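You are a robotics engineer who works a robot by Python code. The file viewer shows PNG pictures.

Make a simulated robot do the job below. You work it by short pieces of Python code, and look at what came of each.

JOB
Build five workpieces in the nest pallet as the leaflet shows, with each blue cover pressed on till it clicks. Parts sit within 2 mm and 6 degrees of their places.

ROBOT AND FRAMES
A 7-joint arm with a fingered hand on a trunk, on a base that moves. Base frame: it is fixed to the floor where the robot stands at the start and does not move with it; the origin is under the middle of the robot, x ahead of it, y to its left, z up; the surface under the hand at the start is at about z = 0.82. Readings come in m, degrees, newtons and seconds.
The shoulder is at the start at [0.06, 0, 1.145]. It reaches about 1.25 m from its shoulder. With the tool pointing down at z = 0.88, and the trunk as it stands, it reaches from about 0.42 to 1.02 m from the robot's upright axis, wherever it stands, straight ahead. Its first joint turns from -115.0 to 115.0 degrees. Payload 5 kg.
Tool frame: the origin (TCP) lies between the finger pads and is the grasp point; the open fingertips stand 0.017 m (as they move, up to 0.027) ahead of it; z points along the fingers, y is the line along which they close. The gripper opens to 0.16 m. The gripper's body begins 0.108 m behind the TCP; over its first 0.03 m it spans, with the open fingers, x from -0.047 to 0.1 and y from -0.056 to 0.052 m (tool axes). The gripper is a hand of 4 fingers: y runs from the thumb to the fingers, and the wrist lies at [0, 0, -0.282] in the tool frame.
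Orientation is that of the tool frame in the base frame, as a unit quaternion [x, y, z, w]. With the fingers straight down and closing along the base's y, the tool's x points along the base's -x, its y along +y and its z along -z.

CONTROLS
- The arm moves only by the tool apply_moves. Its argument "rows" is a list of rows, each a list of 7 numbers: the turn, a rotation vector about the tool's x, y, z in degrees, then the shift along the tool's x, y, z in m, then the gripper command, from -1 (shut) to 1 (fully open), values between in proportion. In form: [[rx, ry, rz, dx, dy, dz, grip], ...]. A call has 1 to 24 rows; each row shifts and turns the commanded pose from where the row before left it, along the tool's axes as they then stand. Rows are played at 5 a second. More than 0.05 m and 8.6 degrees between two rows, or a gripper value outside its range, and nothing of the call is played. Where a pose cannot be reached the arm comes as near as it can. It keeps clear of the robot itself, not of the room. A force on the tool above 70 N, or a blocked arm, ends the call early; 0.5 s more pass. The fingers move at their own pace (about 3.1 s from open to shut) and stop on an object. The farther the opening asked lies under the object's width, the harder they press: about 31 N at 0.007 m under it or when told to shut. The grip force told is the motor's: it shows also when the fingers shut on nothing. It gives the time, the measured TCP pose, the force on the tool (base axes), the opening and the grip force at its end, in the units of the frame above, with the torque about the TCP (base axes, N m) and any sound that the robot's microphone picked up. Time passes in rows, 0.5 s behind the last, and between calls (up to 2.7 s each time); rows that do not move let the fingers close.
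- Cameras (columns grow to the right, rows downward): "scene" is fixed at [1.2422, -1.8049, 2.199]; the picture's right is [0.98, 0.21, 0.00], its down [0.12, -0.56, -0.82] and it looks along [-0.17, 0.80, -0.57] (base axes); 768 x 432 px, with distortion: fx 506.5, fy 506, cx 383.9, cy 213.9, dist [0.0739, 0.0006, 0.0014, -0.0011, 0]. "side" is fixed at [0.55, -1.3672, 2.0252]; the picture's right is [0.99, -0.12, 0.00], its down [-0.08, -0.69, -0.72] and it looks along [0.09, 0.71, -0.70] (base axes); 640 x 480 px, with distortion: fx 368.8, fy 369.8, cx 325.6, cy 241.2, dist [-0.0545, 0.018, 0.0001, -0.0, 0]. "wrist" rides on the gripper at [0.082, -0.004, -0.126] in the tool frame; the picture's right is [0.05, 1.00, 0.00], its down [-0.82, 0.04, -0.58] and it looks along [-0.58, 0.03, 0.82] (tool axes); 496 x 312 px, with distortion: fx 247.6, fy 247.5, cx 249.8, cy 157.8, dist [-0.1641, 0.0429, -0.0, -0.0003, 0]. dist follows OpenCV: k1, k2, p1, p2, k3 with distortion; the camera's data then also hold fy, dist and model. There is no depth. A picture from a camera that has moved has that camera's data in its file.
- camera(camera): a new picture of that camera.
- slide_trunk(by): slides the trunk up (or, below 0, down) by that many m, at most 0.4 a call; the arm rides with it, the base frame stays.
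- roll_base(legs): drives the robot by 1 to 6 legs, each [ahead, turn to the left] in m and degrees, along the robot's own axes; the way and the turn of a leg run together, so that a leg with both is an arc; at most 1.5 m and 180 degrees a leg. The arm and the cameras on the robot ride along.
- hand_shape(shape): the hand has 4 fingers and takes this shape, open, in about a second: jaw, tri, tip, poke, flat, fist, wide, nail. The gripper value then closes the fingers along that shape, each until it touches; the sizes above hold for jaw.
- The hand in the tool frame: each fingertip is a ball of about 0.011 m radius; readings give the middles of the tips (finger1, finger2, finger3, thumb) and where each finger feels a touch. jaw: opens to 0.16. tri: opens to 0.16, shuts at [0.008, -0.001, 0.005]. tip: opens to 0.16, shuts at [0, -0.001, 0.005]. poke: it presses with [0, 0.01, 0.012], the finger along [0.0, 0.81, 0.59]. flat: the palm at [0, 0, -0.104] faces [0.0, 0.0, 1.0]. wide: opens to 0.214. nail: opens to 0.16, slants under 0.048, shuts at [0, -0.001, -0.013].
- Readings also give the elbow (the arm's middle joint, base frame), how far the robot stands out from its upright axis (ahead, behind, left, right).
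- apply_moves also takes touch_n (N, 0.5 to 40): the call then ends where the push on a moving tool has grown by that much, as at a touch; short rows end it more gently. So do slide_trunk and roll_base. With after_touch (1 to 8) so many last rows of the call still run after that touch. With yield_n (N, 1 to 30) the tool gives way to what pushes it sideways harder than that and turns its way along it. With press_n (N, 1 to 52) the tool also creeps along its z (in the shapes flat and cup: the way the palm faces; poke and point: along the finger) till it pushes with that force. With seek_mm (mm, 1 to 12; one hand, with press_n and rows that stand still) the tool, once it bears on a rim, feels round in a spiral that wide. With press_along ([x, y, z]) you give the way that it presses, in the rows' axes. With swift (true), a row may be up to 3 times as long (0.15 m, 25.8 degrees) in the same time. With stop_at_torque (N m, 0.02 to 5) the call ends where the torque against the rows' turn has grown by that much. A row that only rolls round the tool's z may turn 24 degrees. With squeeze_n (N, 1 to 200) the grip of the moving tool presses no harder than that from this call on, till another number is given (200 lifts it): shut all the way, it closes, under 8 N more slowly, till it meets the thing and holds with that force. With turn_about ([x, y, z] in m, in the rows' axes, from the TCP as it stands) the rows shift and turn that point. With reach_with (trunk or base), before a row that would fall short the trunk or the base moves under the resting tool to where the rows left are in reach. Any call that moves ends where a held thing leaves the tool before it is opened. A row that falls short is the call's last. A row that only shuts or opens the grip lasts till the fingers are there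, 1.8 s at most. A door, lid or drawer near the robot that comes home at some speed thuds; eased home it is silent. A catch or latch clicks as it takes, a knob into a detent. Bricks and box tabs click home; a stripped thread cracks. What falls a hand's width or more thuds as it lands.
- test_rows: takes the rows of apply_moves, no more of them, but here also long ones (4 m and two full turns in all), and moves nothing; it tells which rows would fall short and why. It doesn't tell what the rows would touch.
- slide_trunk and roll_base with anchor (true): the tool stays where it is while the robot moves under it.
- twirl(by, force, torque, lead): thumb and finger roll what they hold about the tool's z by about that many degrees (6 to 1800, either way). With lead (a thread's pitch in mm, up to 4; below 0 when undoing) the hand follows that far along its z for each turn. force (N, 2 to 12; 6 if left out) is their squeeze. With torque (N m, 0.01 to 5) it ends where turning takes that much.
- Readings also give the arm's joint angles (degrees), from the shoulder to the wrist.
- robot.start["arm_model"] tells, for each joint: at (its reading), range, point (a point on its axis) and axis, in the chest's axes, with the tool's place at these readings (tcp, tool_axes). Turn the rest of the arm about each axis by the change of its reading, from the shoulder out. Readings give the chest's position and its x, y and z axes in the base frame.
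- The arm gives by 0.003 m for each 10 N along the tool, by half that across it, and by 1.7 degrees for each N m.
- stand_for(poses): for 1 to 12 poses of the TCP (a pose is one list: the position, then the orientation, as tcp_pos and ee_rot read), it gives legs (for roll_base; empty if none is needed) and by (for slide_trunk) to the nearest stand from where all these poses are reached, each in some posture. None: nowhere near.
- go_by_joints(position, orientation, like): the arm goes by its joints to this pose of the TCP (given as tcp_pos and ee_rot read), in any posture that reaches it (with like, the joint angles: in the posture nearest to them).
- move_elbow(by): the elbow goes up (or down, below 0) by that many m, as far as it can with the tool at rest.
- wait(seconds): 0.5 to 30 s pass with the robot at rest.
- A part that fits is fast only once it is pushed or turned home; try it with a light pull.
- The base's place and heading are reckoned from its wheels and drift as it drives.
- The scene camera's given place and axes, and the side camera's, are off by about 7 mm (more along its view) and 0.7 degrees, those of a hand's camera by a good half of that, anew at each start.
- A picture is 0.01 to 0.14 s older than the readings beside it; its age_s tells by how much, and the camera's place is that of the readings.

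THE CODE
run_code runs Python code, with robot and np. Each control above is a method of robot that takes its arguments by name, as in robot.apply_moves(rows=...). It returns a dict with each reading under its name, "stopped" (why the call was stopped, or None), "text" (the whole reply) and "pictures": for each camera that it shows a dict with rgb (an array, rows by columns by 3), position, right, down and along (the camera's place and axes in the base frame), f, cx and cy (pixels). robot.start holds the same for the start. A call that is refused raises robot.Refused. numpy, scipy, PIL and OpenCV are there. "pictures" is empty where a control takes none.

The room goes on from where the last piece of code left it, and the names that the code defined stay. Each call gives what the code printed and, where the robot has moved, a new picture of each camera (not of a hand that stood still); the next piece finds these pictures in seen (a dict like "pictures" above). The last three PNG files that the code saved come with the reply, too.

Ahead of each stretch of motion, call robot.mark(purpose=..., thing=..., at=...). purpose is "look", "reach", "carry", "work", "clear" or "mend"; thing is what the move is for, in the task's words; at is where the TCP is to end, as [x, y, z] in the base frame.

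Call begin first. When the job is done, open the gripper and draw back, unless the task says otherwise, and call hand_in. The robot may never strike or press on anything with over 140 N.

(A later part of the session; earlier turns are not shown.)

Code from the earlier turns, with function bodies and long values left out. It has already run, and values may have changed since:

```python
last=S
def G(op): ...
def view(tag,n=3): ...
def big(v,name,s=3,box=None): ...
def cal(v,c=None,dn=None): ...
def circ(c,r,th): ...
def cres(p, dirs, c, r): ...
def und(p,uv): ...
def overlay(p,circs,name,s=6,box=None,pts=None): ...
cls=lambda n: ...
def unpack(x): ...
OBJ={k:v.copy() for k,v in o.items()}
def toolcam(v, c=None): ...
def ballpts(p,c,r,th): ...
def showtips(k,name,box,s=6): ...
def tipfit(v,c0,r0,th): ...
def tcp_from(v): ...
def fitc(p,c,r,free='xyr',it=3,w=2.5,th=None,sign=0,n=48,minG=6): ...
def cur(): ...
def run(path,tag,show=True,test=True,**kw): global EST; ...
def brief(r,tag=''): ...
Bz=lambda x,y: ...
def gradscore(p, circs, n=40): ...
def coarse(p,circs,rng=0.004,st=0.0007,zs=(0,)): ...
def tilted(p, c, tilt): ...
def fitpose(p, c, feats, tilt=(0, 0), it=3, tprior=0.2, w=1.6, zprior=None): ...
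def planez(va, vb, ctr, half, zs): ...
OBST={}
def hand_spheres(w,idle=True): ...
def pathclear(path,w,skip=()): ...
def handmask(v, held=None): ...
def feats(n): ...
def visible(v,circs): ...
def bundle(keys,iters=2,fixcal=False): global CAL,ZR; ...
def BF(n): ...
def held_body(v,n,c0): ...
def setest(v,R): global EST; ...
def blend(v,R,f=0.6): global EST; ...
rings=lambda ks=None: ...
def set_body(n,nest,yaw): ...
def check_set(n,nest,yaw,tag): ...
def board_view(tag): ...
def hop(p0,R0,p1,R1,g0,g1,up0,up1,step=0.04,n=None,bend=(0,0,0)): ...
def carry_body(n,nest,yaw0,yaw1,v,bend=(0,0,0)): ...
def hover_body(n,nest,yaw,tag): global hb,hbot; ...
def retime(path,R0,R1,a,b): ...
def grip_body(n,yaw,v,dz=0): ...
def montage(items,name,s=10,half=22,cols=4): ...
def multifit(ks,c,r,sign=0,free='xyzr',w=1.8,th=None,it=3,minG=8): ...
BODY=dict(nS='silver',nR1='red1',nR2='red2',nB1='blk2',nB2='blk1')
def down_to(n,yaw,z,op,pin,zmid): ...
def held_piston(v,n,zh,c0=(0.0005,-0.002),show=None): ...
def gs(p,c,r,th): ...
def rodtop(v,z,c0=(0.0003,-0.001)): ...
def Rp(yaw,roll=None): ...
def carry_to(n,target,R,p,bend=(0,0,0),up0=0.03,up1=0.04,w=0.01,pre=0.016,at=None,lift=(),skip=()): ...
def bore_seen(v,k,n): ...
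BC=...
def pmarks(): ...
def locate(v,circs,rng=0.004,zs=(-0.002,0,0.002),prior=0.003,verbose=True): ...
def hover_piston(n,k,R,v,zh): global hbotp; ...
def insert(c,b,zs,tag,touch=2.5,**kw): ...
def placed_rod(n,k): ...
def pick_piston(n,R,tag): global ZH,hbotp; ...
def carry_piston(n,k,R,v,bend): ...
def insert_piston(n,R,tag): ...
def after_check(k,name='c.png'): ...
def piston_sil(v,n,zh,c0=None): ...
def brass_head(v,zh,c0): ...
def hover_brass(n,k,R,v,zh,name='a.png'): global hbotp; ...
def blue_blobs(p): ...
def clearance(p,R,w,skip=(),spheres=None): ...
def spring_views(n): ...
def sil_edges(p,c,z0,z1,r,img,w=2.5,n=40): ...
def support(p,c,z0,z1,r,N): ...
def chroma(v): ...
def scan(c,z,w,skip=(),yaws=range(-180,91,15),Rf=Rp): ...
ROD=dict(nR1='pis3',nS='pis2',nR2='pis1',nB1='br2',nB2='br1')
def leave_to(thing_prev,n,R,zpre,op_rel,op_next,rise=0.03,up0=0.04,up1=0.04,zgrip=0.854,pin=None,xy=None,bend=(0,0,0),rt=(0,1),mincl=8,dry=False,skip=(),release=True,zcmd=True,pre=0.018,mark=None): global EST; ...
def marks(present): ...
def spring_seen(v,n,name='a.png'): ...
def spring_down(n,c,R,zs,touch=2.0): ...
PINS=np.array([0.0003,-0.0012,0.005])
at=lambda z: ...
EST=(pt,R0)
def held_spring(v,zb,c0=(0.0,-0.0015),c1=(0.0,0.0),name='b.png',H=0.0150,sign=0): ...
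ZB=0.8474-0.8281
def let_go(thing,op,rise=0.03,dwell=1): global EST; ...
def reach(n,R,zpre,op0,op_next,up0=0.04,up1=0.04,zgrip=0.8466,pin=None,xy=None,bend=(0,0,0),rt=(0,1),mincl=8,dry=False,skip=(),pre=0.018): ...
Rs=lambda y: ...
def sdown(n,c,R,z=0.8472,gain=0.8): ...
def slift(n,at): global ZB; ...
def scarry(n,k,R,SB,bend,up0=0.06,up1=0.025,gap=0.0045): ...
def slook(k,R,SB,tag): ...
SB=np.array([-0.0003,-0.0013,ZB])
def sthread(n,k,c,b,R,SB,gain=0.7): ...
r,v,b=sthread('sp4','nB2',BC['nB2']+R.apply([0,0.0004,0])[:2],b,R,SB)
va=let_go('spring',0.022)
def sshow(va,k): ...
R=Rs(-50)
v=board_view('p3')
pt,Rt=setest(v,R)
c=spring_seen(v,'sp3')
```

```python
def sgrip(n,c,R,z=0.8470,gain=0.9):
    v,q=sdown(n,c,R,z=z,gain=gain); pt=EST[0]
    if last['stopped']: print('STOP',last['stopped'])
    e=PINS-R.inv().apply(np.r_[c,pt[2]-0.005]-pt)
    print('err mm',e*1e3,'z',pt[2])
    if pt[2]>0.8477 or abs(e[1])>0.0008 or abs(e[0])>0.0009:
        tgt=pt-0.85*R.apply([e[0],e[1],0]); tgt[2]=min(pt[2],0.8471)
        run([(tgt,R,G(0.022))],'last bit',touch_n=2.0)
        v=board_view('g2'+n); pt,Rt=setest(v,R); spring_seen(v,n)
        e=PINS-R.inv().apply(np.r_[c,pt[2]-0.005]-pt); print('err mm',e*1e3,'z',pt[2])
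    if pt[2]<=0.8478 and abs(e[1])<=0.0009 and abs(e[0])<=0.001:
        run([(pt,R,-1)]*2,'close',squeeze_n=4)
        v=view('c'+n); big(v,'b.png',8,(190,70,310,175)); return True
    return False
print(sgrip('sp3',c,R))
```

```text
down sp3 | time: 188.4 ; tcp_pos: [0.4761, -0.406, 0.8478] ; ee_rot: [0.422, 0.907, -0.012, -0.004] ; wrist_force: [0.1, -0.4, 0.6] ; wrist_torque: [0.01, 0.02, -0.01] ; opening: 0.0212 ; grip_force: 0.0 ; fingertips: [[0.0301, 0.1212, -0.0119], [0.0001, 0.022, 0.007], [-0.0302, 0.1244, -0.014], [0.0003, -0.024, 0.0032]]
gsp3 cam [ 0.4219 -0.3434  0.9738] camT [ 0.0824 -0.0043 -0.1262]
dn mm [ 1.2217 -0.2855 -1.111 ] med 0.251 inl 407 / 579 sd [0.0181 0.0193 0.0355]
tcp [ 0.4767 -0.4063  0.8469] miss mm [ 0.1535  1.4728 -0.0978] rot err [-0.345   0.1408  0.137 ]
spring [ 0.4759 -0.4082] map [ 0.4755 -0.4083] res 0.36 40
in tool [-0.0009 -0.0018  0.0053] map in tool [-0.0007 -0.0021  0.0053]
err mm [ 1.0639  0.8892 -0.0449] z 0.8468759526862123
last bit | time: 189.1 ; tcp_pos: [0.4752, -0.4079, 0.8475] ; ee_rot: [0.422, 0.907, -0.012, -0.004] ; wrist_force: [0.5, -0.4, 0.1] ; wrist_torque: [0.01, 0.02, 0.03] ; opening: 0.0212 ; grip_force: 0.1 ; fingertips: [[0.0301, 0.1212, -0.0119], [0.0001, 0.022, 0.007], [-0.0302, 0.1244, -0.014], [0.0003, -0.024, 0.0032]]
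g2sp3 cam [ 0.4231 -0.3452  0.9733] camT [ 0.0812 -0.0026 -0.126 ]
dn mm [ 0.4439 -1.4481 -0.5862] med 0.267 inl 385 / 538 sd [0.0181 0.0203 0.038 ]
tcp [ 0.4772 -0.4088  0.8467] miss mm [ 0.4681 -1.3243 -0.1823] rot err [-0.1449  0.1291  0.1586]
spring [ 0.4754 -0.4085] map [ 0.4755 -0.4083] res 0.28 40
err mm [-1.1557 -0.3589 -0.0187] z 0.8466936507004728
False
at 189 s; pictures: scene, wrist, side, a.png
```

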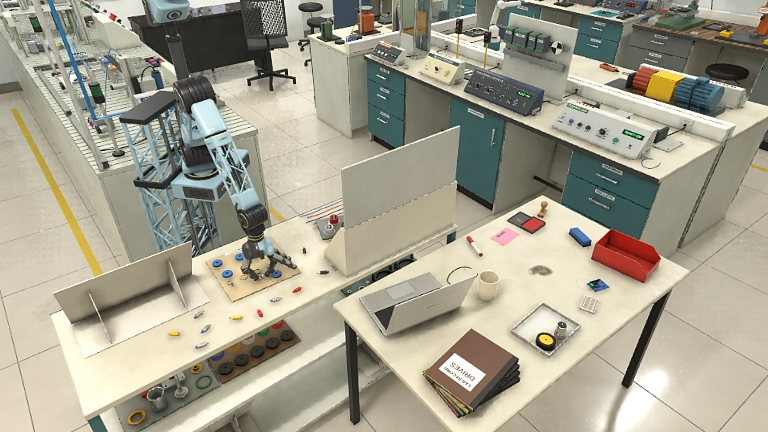

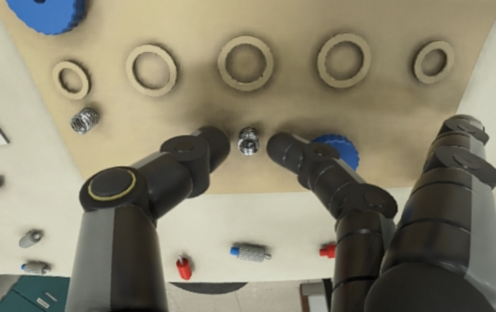

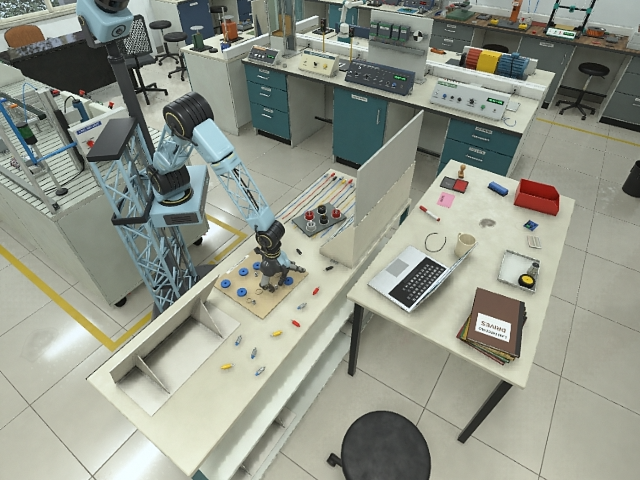

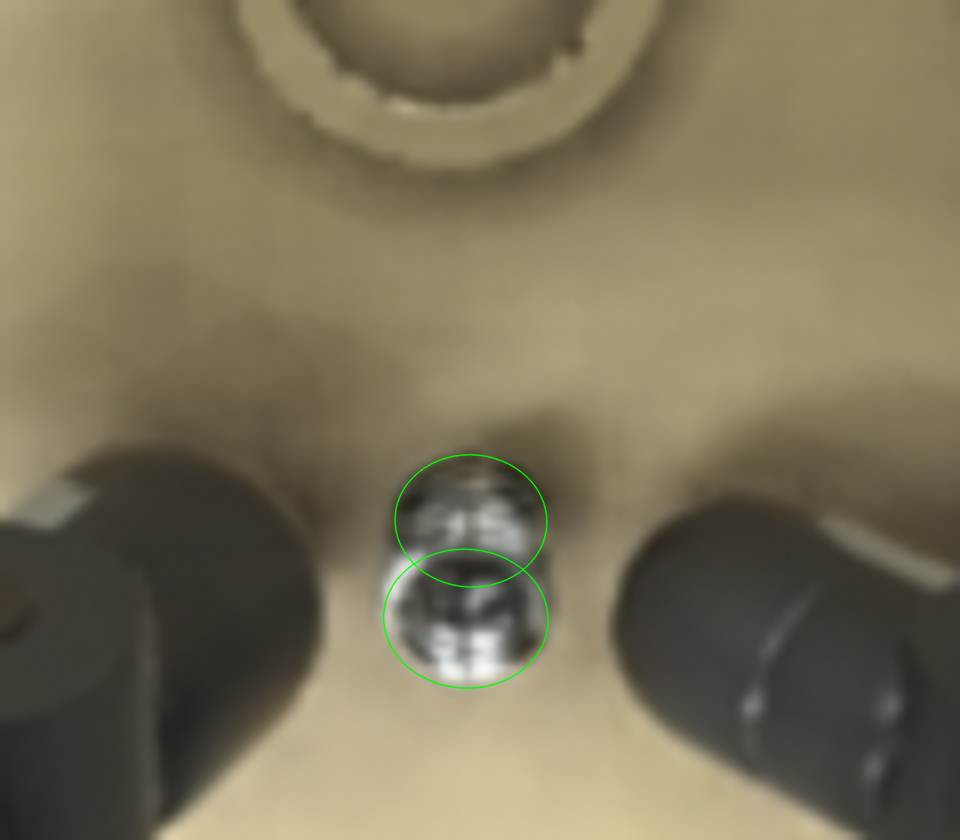

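```python
pt=EST[0]
run([(pt,R,-1)]*2,'close',squeeze_n=4)
v=view('csp3'); big(v,'b.png',8,(190,70,310,175))
```

```text
close | time: 190.7 ; tcp_pos: [0.4752, -0.4077, 0.8475] ; ee_rot: [0.422, 0.907, -0.012, -0.004] ; wrist_force: [0.1, 0.0, 0.5] ; mean force: [0.01, -0.06, 0.12] ; wrist_torque: [0.04, 0.0, 0.04] ; opening: 0.0091 ; grip_force: 4.0 ; fingertips: [[0.0296, 0.1112, -0.0037], [0.0, 0.0156, 0.0063], [-0.0311, 0.1069, -0.0025], [0.0005, -0.0175, 0.0039]] ; touch: [-, [0.0007, 0.0077, 0.006], -, [0.0001, -0.0068, 0.0039]]
csp3 cam [ 0.4231 -0.345   0.9733] camT [ 0.0812 -0.0026 -0.126 ]
at 191 s; pictures: scene, wrist, side, b.png
```

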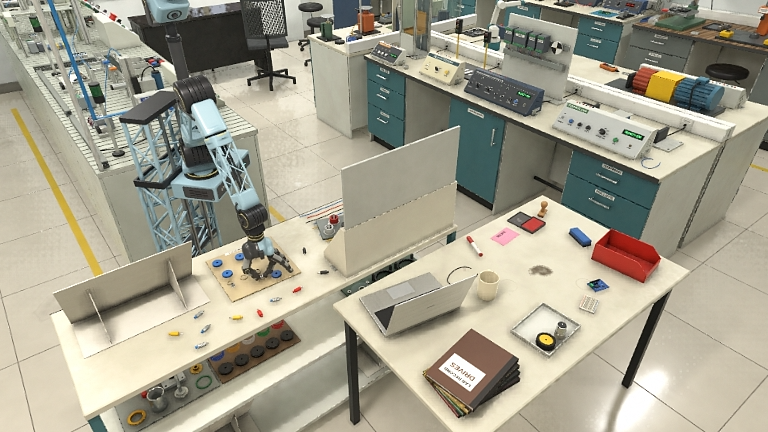

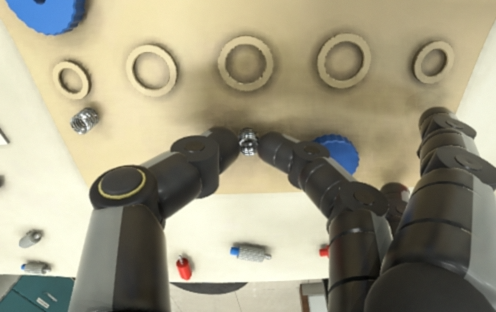

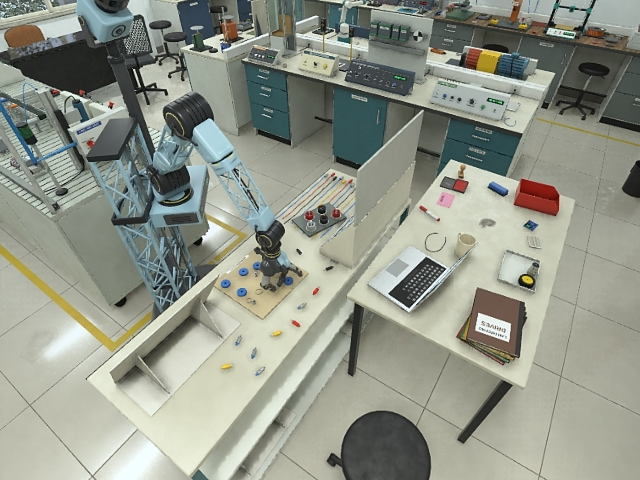

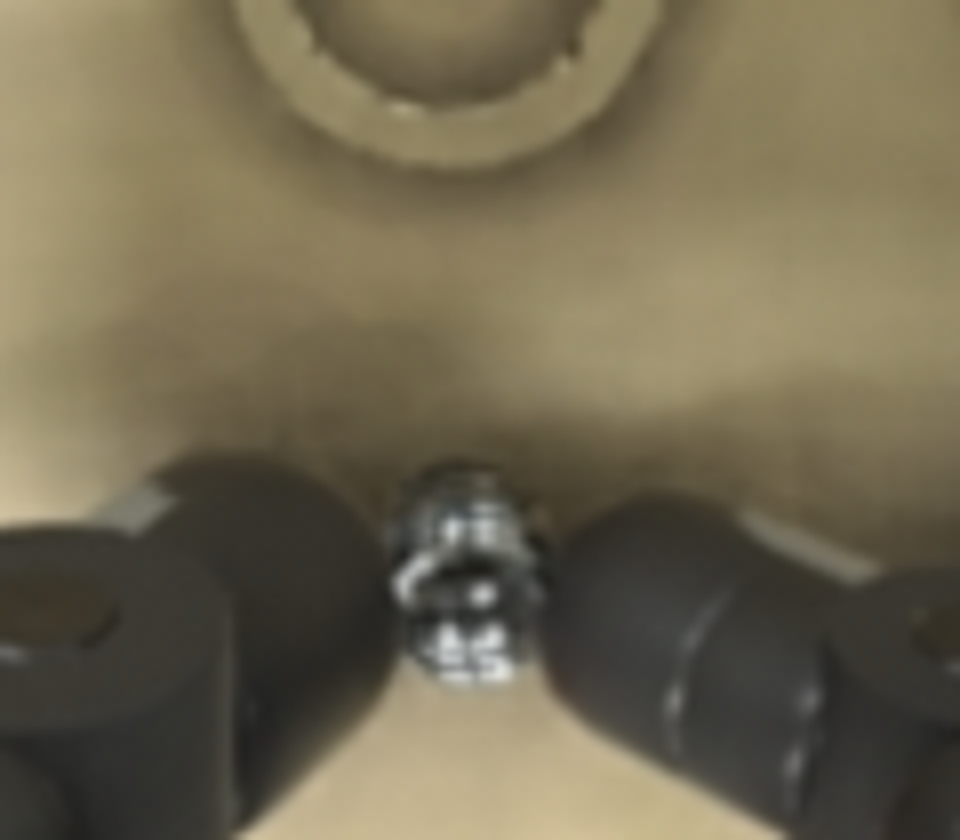

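```python
sb,st,ax=slift('sp3',[*BC['nB1'],0.885])
```

```text
lift sp3 | time: 192.0 ; tcp_pos: [0.476, -0.409, 0.8817] ; ee_rot: [0.421, 0.907, -0.011, -0.004] ; wrist_force: [-0.5, 0.6, 0.0] ; wrist_torque: [-0.03, -0.02, 0.0] ; opening: 0.0091 ; grip_force: 3.6 ; fingertips: [[0.0303, 0.106, -0.0006], [0.0, 0.0156, 0.0063], [-0.0304, 0.1046, -0.0017], [0.0005, -0.0175, 0.0039]] ; touch: [-, [0.0014, 0.0072, 0.0062], -, [-0.0001, -0.0068, 0.0036]]
tsp3 cam [ 0.4225 -0.3452  1.0091] camT [ 0.083  -0.0027 -0.1275]
dn mm [ 1.2902 -1.1366 -1.6924] med 0.213 inl 508 / 681 sd [0.0182 0.0183 0.0404]
bottom (array([ 0.001 , -0.001 ,  0.0181]), 0.0066, 0.07607754868458057, 25) top (array([ 0.0023, -0.0006,  0.0031]), 0.0066, 0.2553386139618451, 19) lean deg [-4.9499 -1.2571]
at 192 s; pictures: scene, wrist, side, b.png, a.png
```

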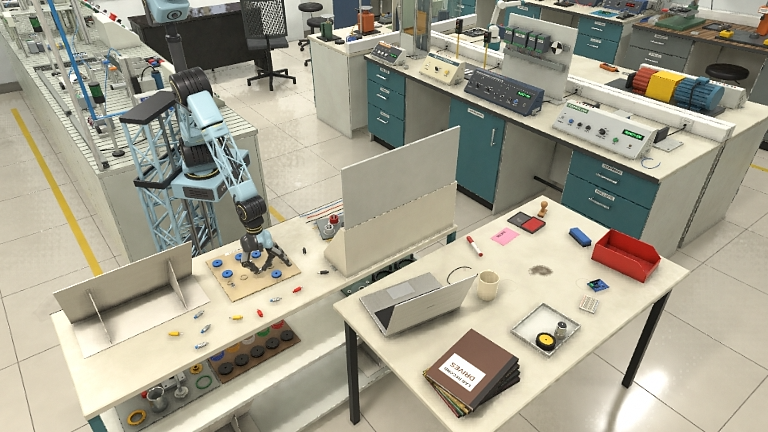

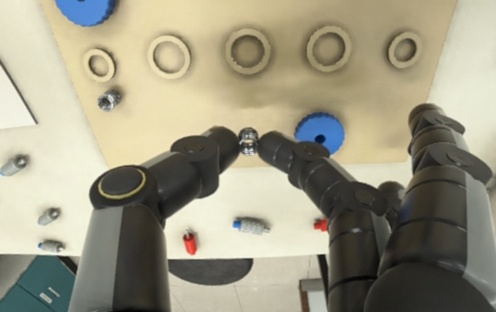

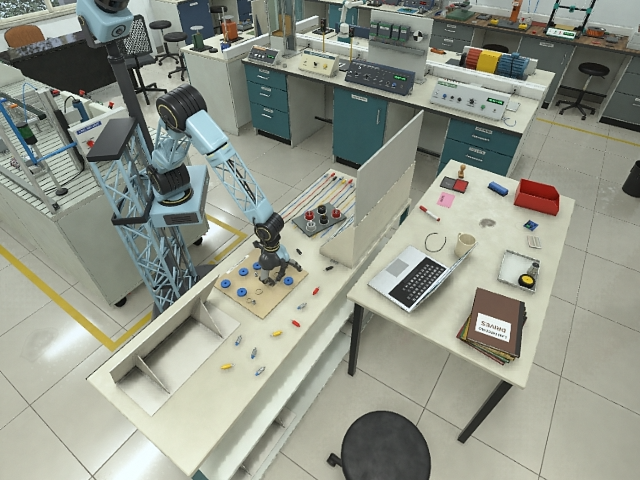

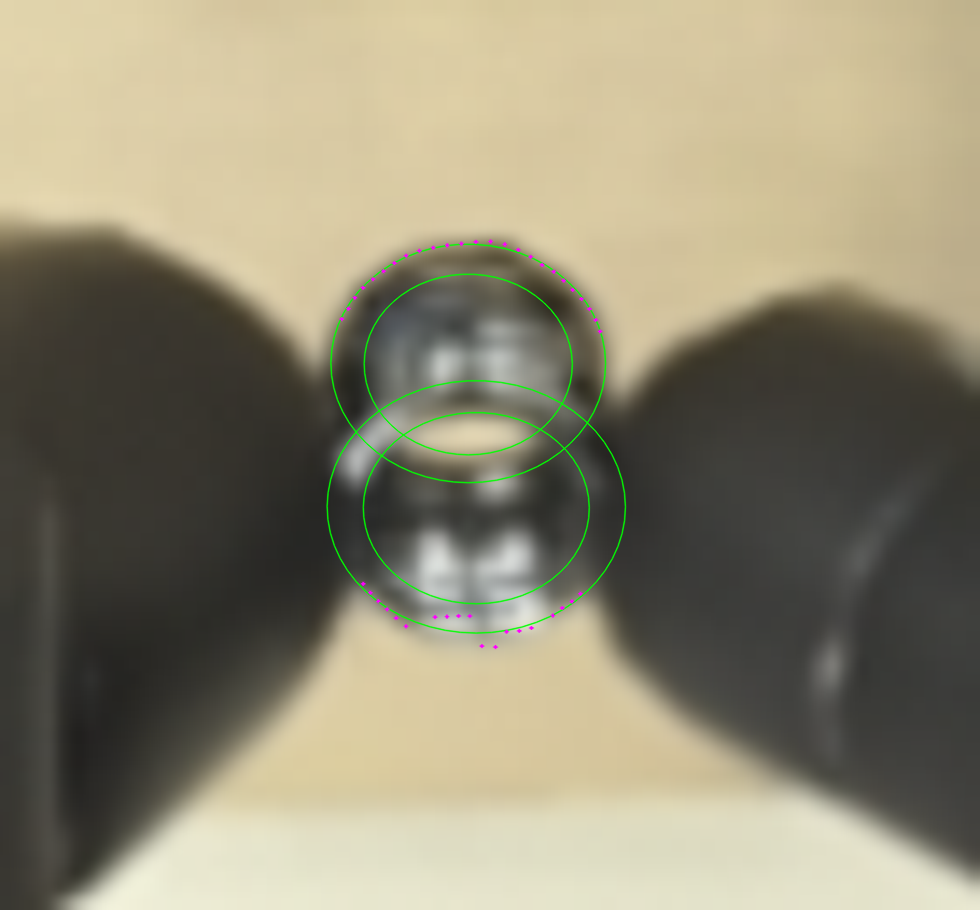

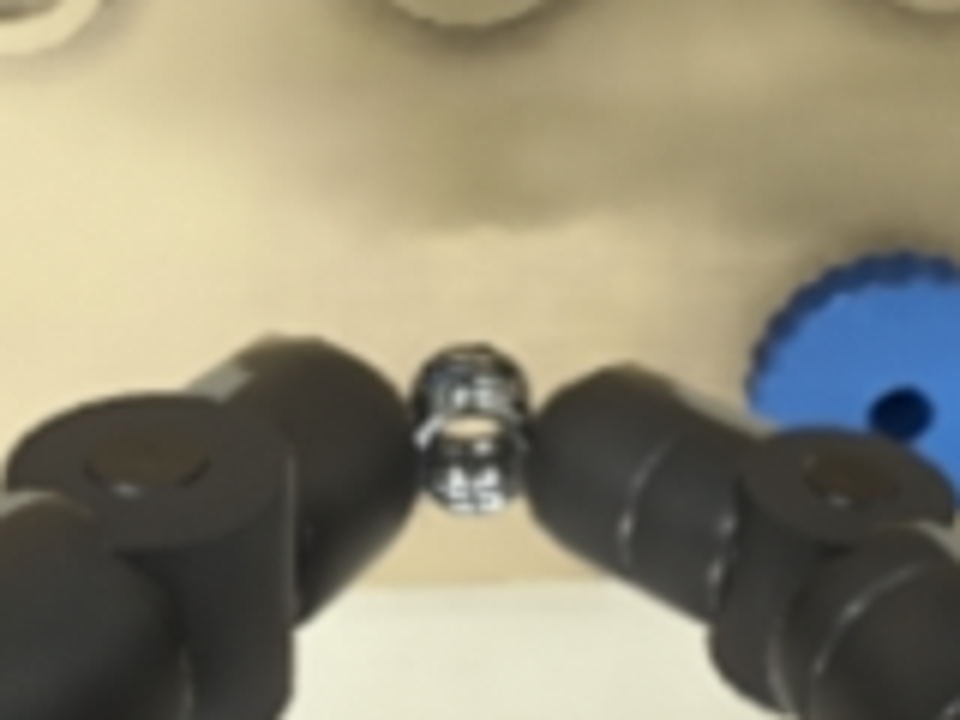

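```python
SB=np.array([0.0013,-0.0010,ZB]); R=Rs(-60)
v,b=scarry('sp3','nB1',R,SB,bend=(-0.07,0.04,0),up1=0.03)
```

```text
place clearance (np.float64(0.00908566856487656), 'red1')
14 ['0.910', '0.922', '0.930', '0.935', '0.938', '0.941', '0.942', '0.943', '0.942', '0.940', '0.936', '0.922', '0.912', '0.908'] ['54', '69', '51', '55', '62', '64', '45', '43', '41', '42', '38', '22', '14', '10']
carry sp3 | time: 195.4 ; tcp_pos: [0.7197, -0.0338, 0.9085] ; ee_rot: [0.5, 0.866, -0.01, -0.004] ; wrist_force: [-0.1, 0.6, -0.4] ; wrist_torque: [0.0, 0.01, 0.02] ; opening: 0.0091 ; grip_force: 4.0 ; fingertips: [[0.0303, 0.106, -0.0006], [0.0, 0.0156, 0.0063], [-0.0304, 0.1046, -0.0017], [0.0005, -0.0175, 0.0039]] ; touch: [-, [0.0007, 0.0064, 0.006], -, [0.0, -0.0069, 0.0046]]
hsp3 cam [0.6794 0.0377 1.0354] camT [ 0.0817 -0.0019 -0.1271]
dn mm [ 0.4754 -1.9672 -0.5591] med 0.212 inl 312 / 392 sd [0.0288 0.0307 0.0698]
tcp [ 0.722  -0.0346  0.9088] miss mm [ 0.774  -0.6256  1.1826] rot err [-0.0071  0.0574  0.0814]
spring bottom world [ 0.7202 -0.0341  0.8902] off mm [ 0.7548 -0.6305]
at 195 s; pictures: scene, wrist, side, a.png
```

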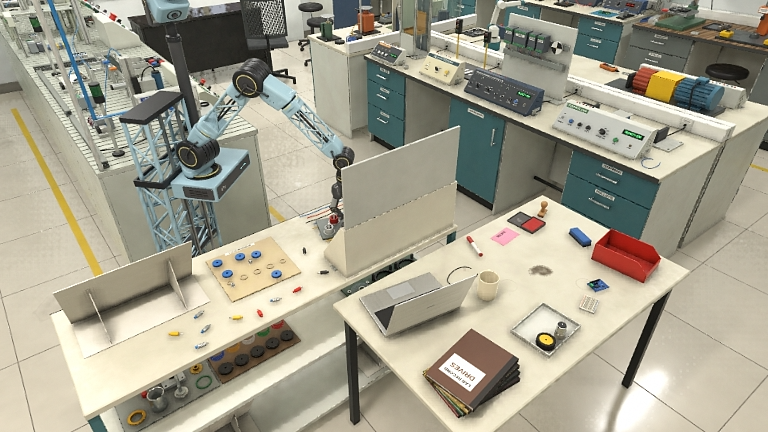

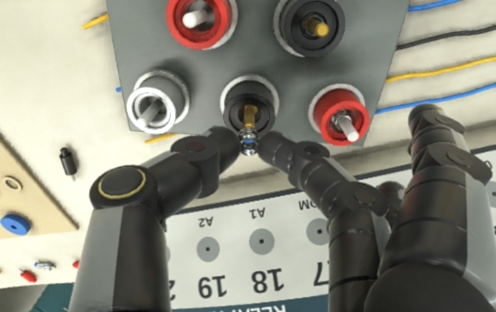

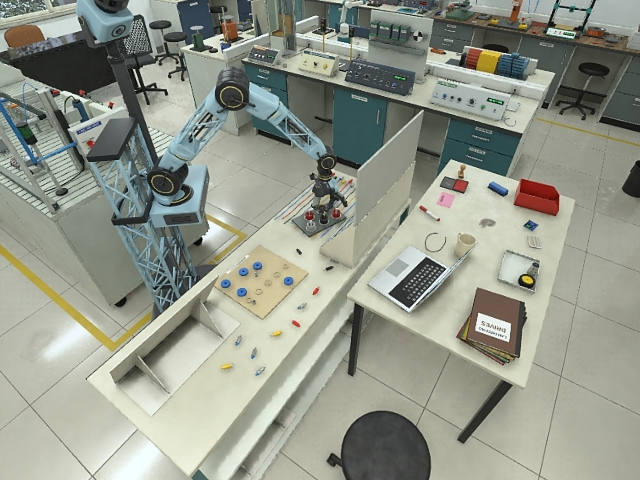

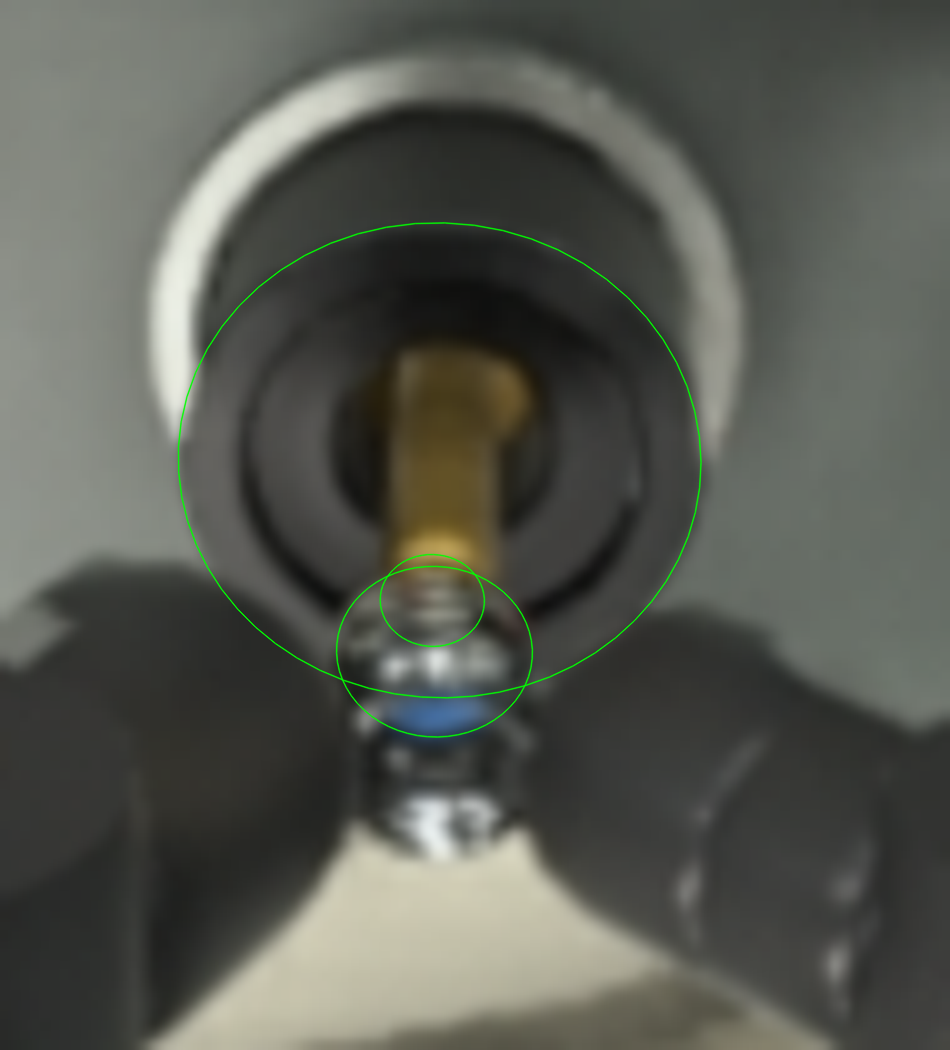

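```python
r,v,b=sthread('sp3','nB1',BC['nB1']+R.apply([0.0002,0.0004,0])[:2],b,R,SB)
```

```text
thread sp3 | time: 197.1 ; tcp_pos: [0.7202, -0.0336, 0.8843] ; ee_rot: [0.5, 0.866, -0.01, -0.004] ; wrist_force: [0.3, -0.3, -0.2] ; wrist_torque: [-0.02, -0.02, 0.03] ; opening: 0.0091 ; grip_force: 4.2 ; fingertips: [[0.0303, 0.106, -0.0006], [0.0, 0.0156, 0.0063], [-0.0304, 0.1046, -0.0017], [0.0005, -0.0175, 0.0039]] ; touch: [-, [0.0008, 0.0072, 0.0065], -, [-0.0005, -0.0076, 0.0041]]
isp3 cam [0.678  0.0369 1.011 ] camT [ 0.0818 -0.004  -0.1269]
dn mm [ 1.3154 -0.7508 -0.2506] med 0.267 inl 238 / 330 sd [0.0274 0.0308 0.0698]
tcp [ 0.7215 -0.0343  0.8847] miss mm [-0.2165 -0.4004 -0.6475] rot err [-0.0546  0.0557  0.0682]
spring bottom world [ 0.7196 -0.0338  0.8662] off mm [ 0.183  -0.3433]
at 197 s; pictures: scene, wrist, side, a.png
```

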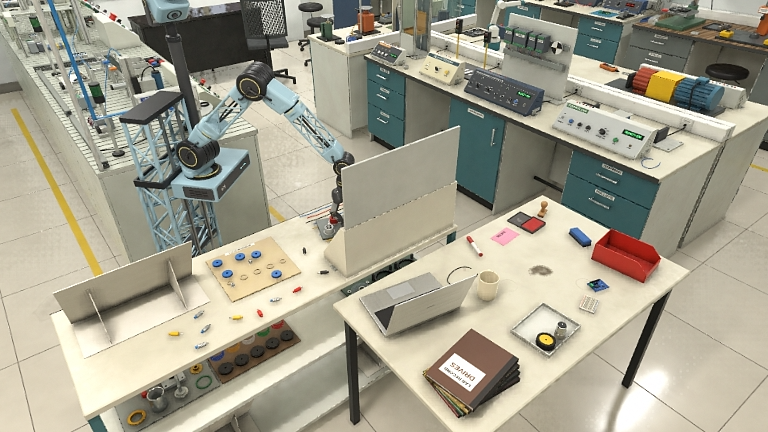

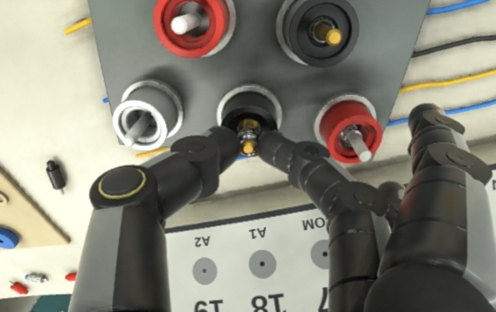

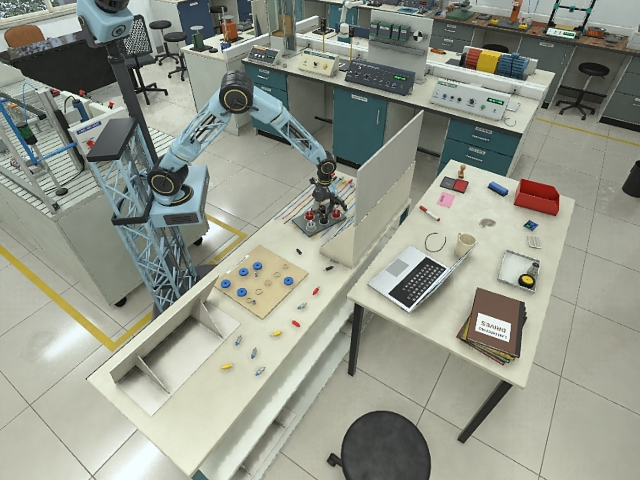

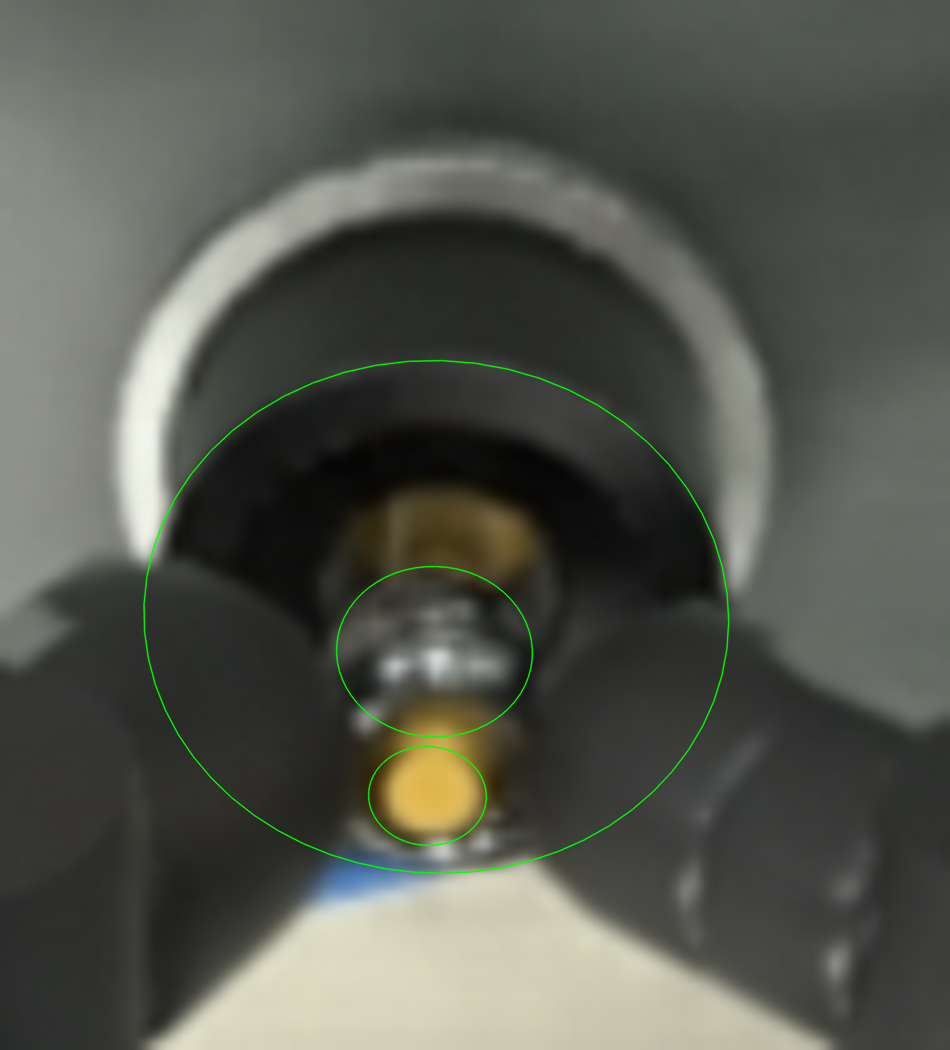

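```python
va=let_go('spring',0.022); OBST.pop('sp3'); sshow(va,'nB1')
print(scan(OBJ['sp2'],0.8466,0.022,('sp2',),yaws=range(-70,-29,2),Rf=Rs))
```

```text
release | time: 199.3 ; tcp_pos: [0.7194, -0.0334, 0.9131] ; ee_rot: [0.5, 0.866, -0.01, -0.004] ; wrist_force: [-0.2, -0.6, 0.0] ; wrist_torque: [-0.01, 0.02, 0.02] ; opening: 0.0191 ; grip_force: 0.0 ; fingertips: [[0.03, 0.1241, -0.0147], [0.0002, 0.0207, 0.0073], [-0.0299, 0.1217, -0.0119], [0.0, -0.023, 0.0038]]
after85 cam [0.6794 0.0366 1.0394] camT [ 0.0802 -0.0023 -0.1265]
dn mm [ 0.0603 -0.8038  0.5855] med 0.211 inl 332 / 410 sd [0.0278 0.0297 0.0753]
(array([ 0.7194, -0.0329,  0.884 ]), 0.0036, 0.7261014914555926, 24)
-70:-3collarpis3 -68:-3collarpis3 -66:-3collarpis3 -64:-1collarpis3 -62:0collarpis3 -60:3collarpis3 -58:5collarpis3 -56:5collarbr2 -54:6 -52:6 -50:6cov4 -48:5cov4 -46:4cov4 -44:4cov4 -42:3cov4 -40:3cov4 -38:2cov4 -36:2cov4 -34:1cov4 -32:1cov4 -30:0cov4
at 199 s; pictures: scene, wrist, side, a.png, b.png
```

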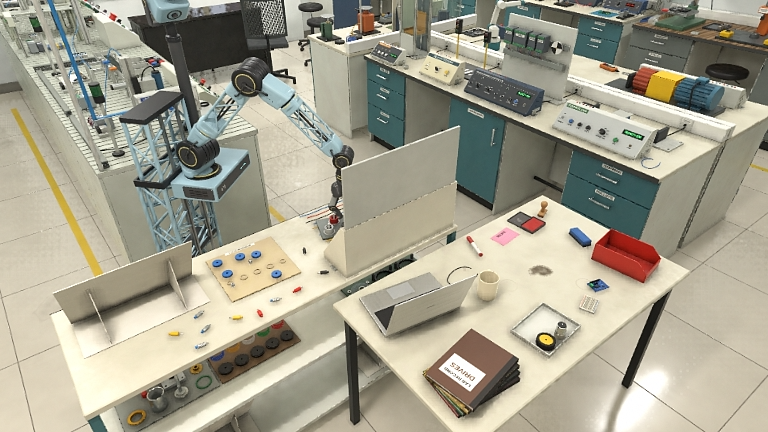

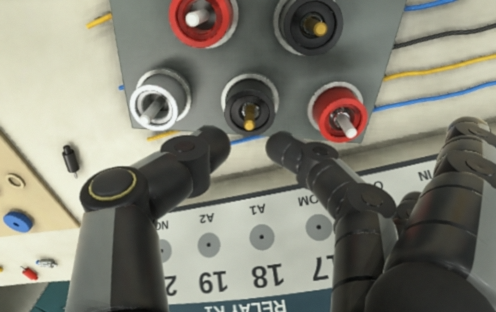

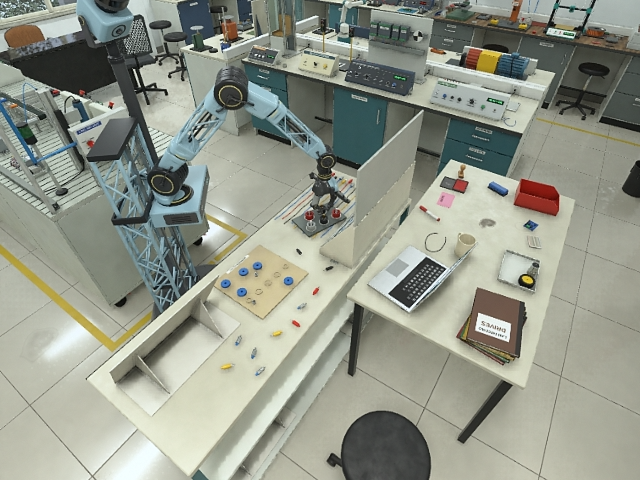

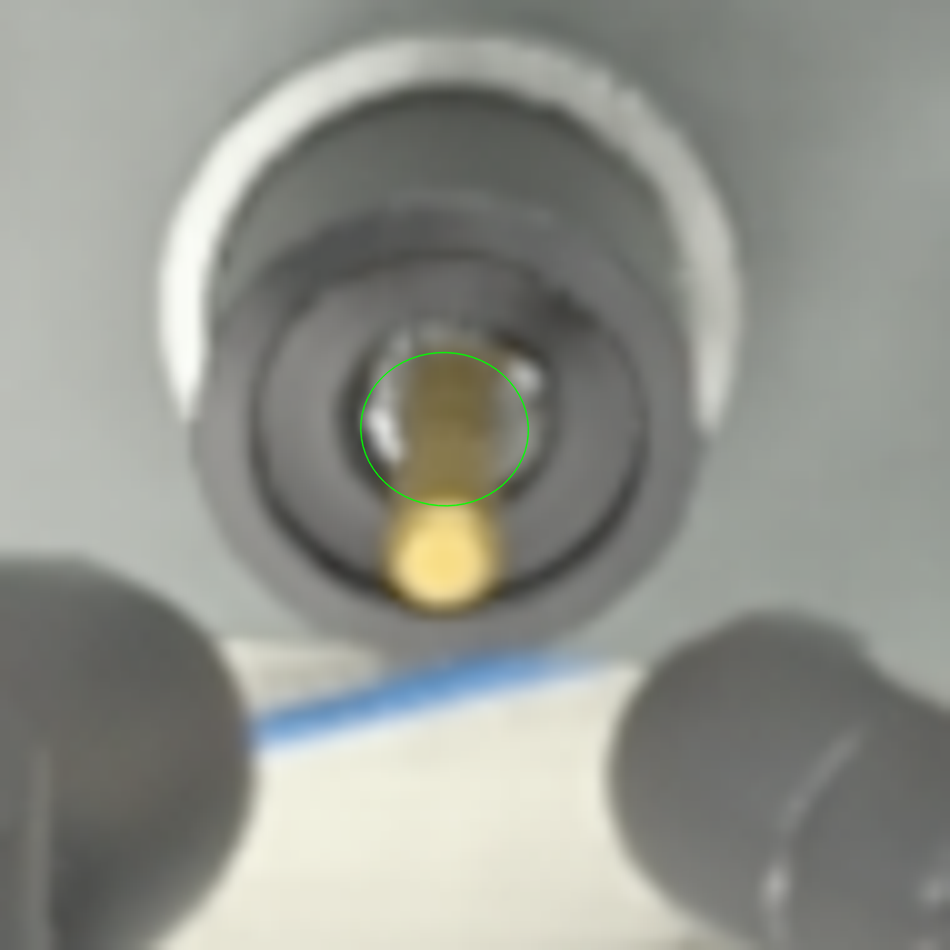

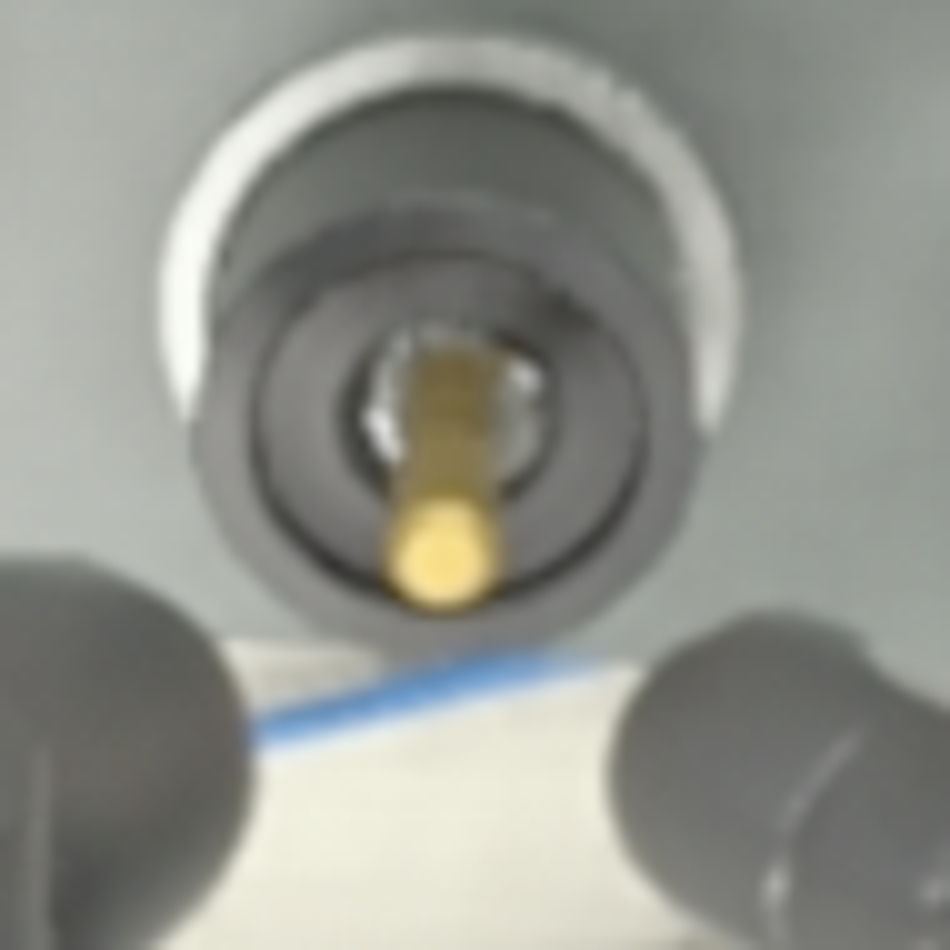

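```python
blend(va,R); R=Rs(-54)
r=reach('sp2',R,0.864,0.022,0.022,up0=0.025,up1=0.05,bend=(-0.04,0.03,0))
v=board_view('p2'); pt,Rt=setest(v,R); c=spring_seen(v,'sp2'); print('in tool',Rt.inv().apply(np.r_[c,0.8416]-pt))
```

```text
14 ['27', '33', '34', '36', '34', '50', '71', '74', '71', '63', '55', '34', '22', '18']
above sp2 | time: 202.6 ; tcp_pos: [0.3924, -0.3263, 0.8697] ; ee_rot: [0.455, 0.89, -0.01, -0.005] ; wrist_force: [-0.6, 0.2, 0.1] ; wrist_torque: [-0.03, 0.0, 0.02] ; opening: 0.0191 ; grip_force: 0.1 ; fingertips: [[0.03, 0.1241, -0.0147], [0.0002, 0.0207, 0.0073], [-0.0303, 0.1248, -0.0146], [0.0, -0.023, 0.0038]]
p2 cam [ 0.3452 -0.2611  0.9965] camT [ 0.0805 -0.0029 -0.1268]
dn mm [-0.8513  0.3487 -0.341 ] med 0.207 inl 386 / 510 sd [0.0217 0.0288 0.0469]
tcp [ 0.3934 -0.3263  0.87  ] miss mm [-1.1597  2.1309  1.0568] rot err [ 0.0018  0.0819 -0.0703]
spring [ 0.3933 -0.3292] map [ 0.3933 -0.329 ] res 0.2 37
in tool [-0.0023 -0.0011  0.0285]
at 203 s; pictures: scene, wrist, side, a.png
```

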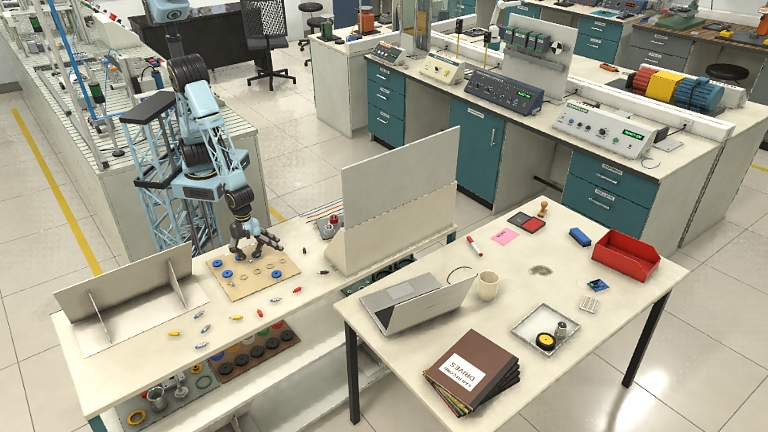

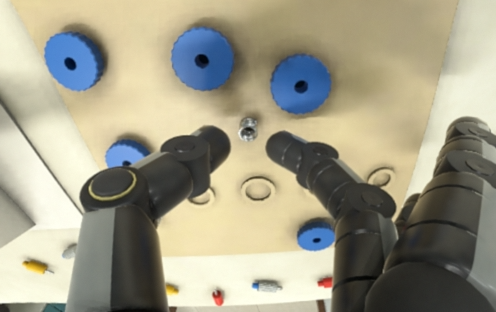

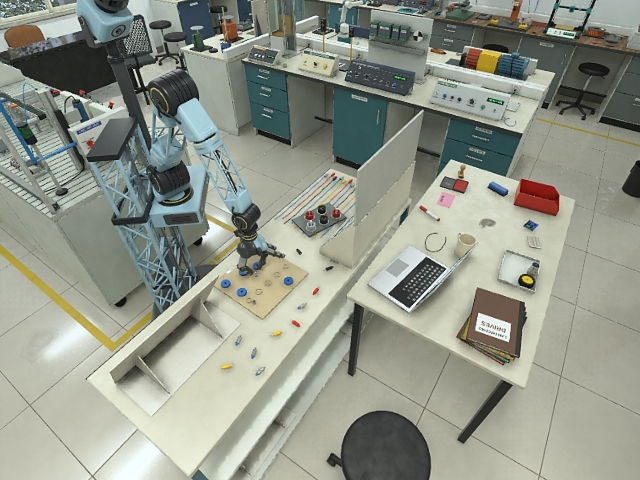

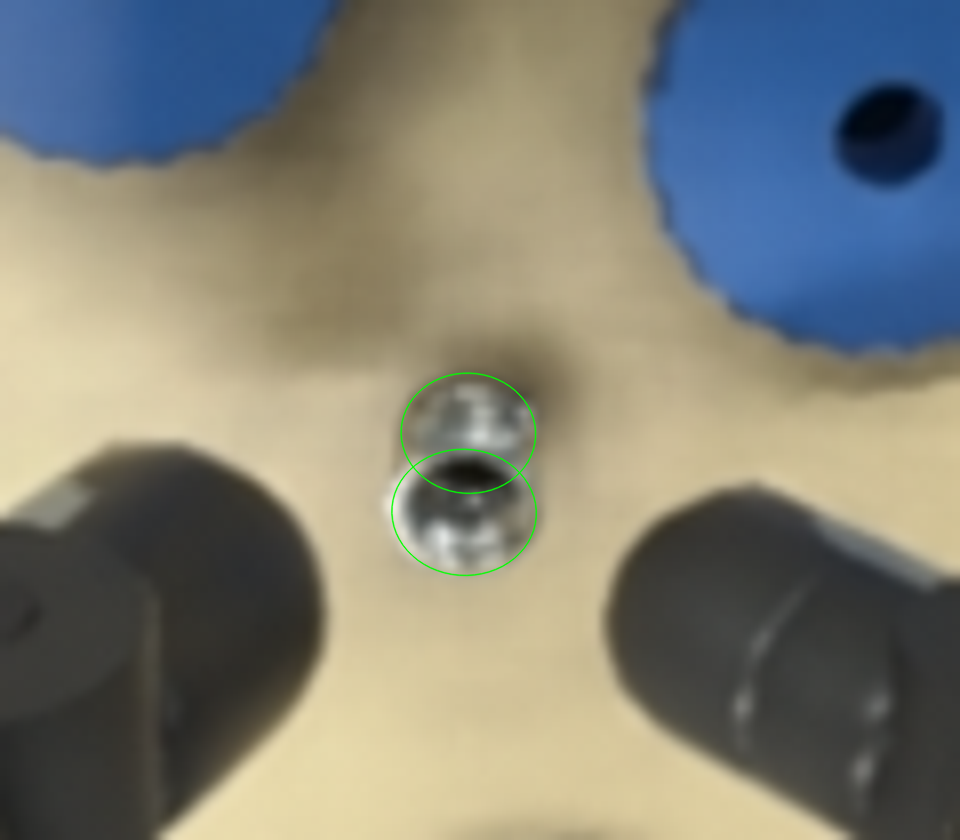

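```python
def sgrip(n,c,R,z=0.8470,gain=0.8):
    v,q=sdown(n,c,R,z=z,gain=gain); pt=EST[0]
    if last['stopped']: print('STOP',last['stopped'])
    err=lambda pt:PINS-R.inv().apply(np.r_[c,pt[2]-0.005]-pt)
    good=lambda pt,e:pt[2]<=0.8478 and abs(e[1])<=0.001 and abs(e[0])<=0.0013
    e=err(pt); print('err mm',e*1e3,'z',pt[2])
    if not good(pt,e):
        tgt=pt-0.6*R.apply([e[0],e[1],0]); tgt[2]=min(pt[2],0.8471)
        run([(tgt,R,G(0.022))],'last bit',touch_n=2.0)
        v=board_view('g2'+n); pt,Rt=setest(v,R); spring_seen(v,n)
        e=err(pt); print('err mm',e*1e3,'z',pt[2])
    if good(pt,e):
        run([(pt,R,-1)]*2,'close',squeeze_n=4)
        v=view('c'+n); big(v,'b.png',8,(190,70,310,175)); return True
    return False
print(sgrip('sp2',c,R))
```

```text
down sp2 | time: 204.1 ; tcp_pos: [0.393, -0.3278, 0.8468] ; ee_rot: [0.456, 0.89, -0.011, -0.006] ; wrist_force: [1.3, -0.7, 1.9] ; wrist_torque: [-0.02, -0.05, -0.01] ; opening: 0.0192 ; grip_force: 0.0 ; fingertips: [[0.03, 0.1241, -0.0147], [0.0002, 0.0207, 0.0073], [-0.0303, 0.1248, -0.0146], [0.0, -0.023, 0.0038]] ; touch: [-, [0.0005, 0.0189, 0.0192], -, -]
gsp2 cam [ 0.3453 -0.2606  0.9743] camT [ 0.0825 -0.0027 -0.1274]
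dn mm [ 0.4438 -1.7469 -1.1086] med 0.256 inl 380 / 549 sd [0.0242 0.0277 0.0456]
tcp [ 0.3948 -0.3282  0.8472] miss mm [ 0.4657 -0.0117  0.2452] rot err [-0.1239  0.068  -0.0852]
spring [ 0.3934 -0.3296] map [ 0.3933 -0.329 ] res 0.19 37
in tool [-0.0003 -0.0018  0.0057] map in tool [ 0.0001 -0.0016  0.0057]
err mm [ 0.2342  0.4538 -0.0357] z 0.8472189720334848
close | time: 205.6 ; tcp_pos: [0.3928, -0.328, 0.8464] ; ee_rot: [0.456, 0.89, -0.011, -0.006] ; wrist_force: [-0.4, 0.8, 1.3] ; mean force: [0.22, 0.18, 0.94] ; wrist_torque: [-0.01, 0.02, 0.01] ; opening: 0.0078 ; grip_force: 3.7 ; fingertips: [[0.0298, 0.109, -0.0022], [0.0005, 0.0143, 0.0077], [-0.0294, 0.1132, -0.0053], [0.0, -0.0177, 0.0038]] ; touch: [-, [-0.0004, 0.0072, 0.0072], -, [0.0002, -0.0068, 0.0053]]
csp2 cam [ 0.3451 -0.2607  0.9739] camT [ 0.0826 -0.0026 -0.1274]
True
at 206 s; pictures: scene, wrist, side, a.png, b.png
```

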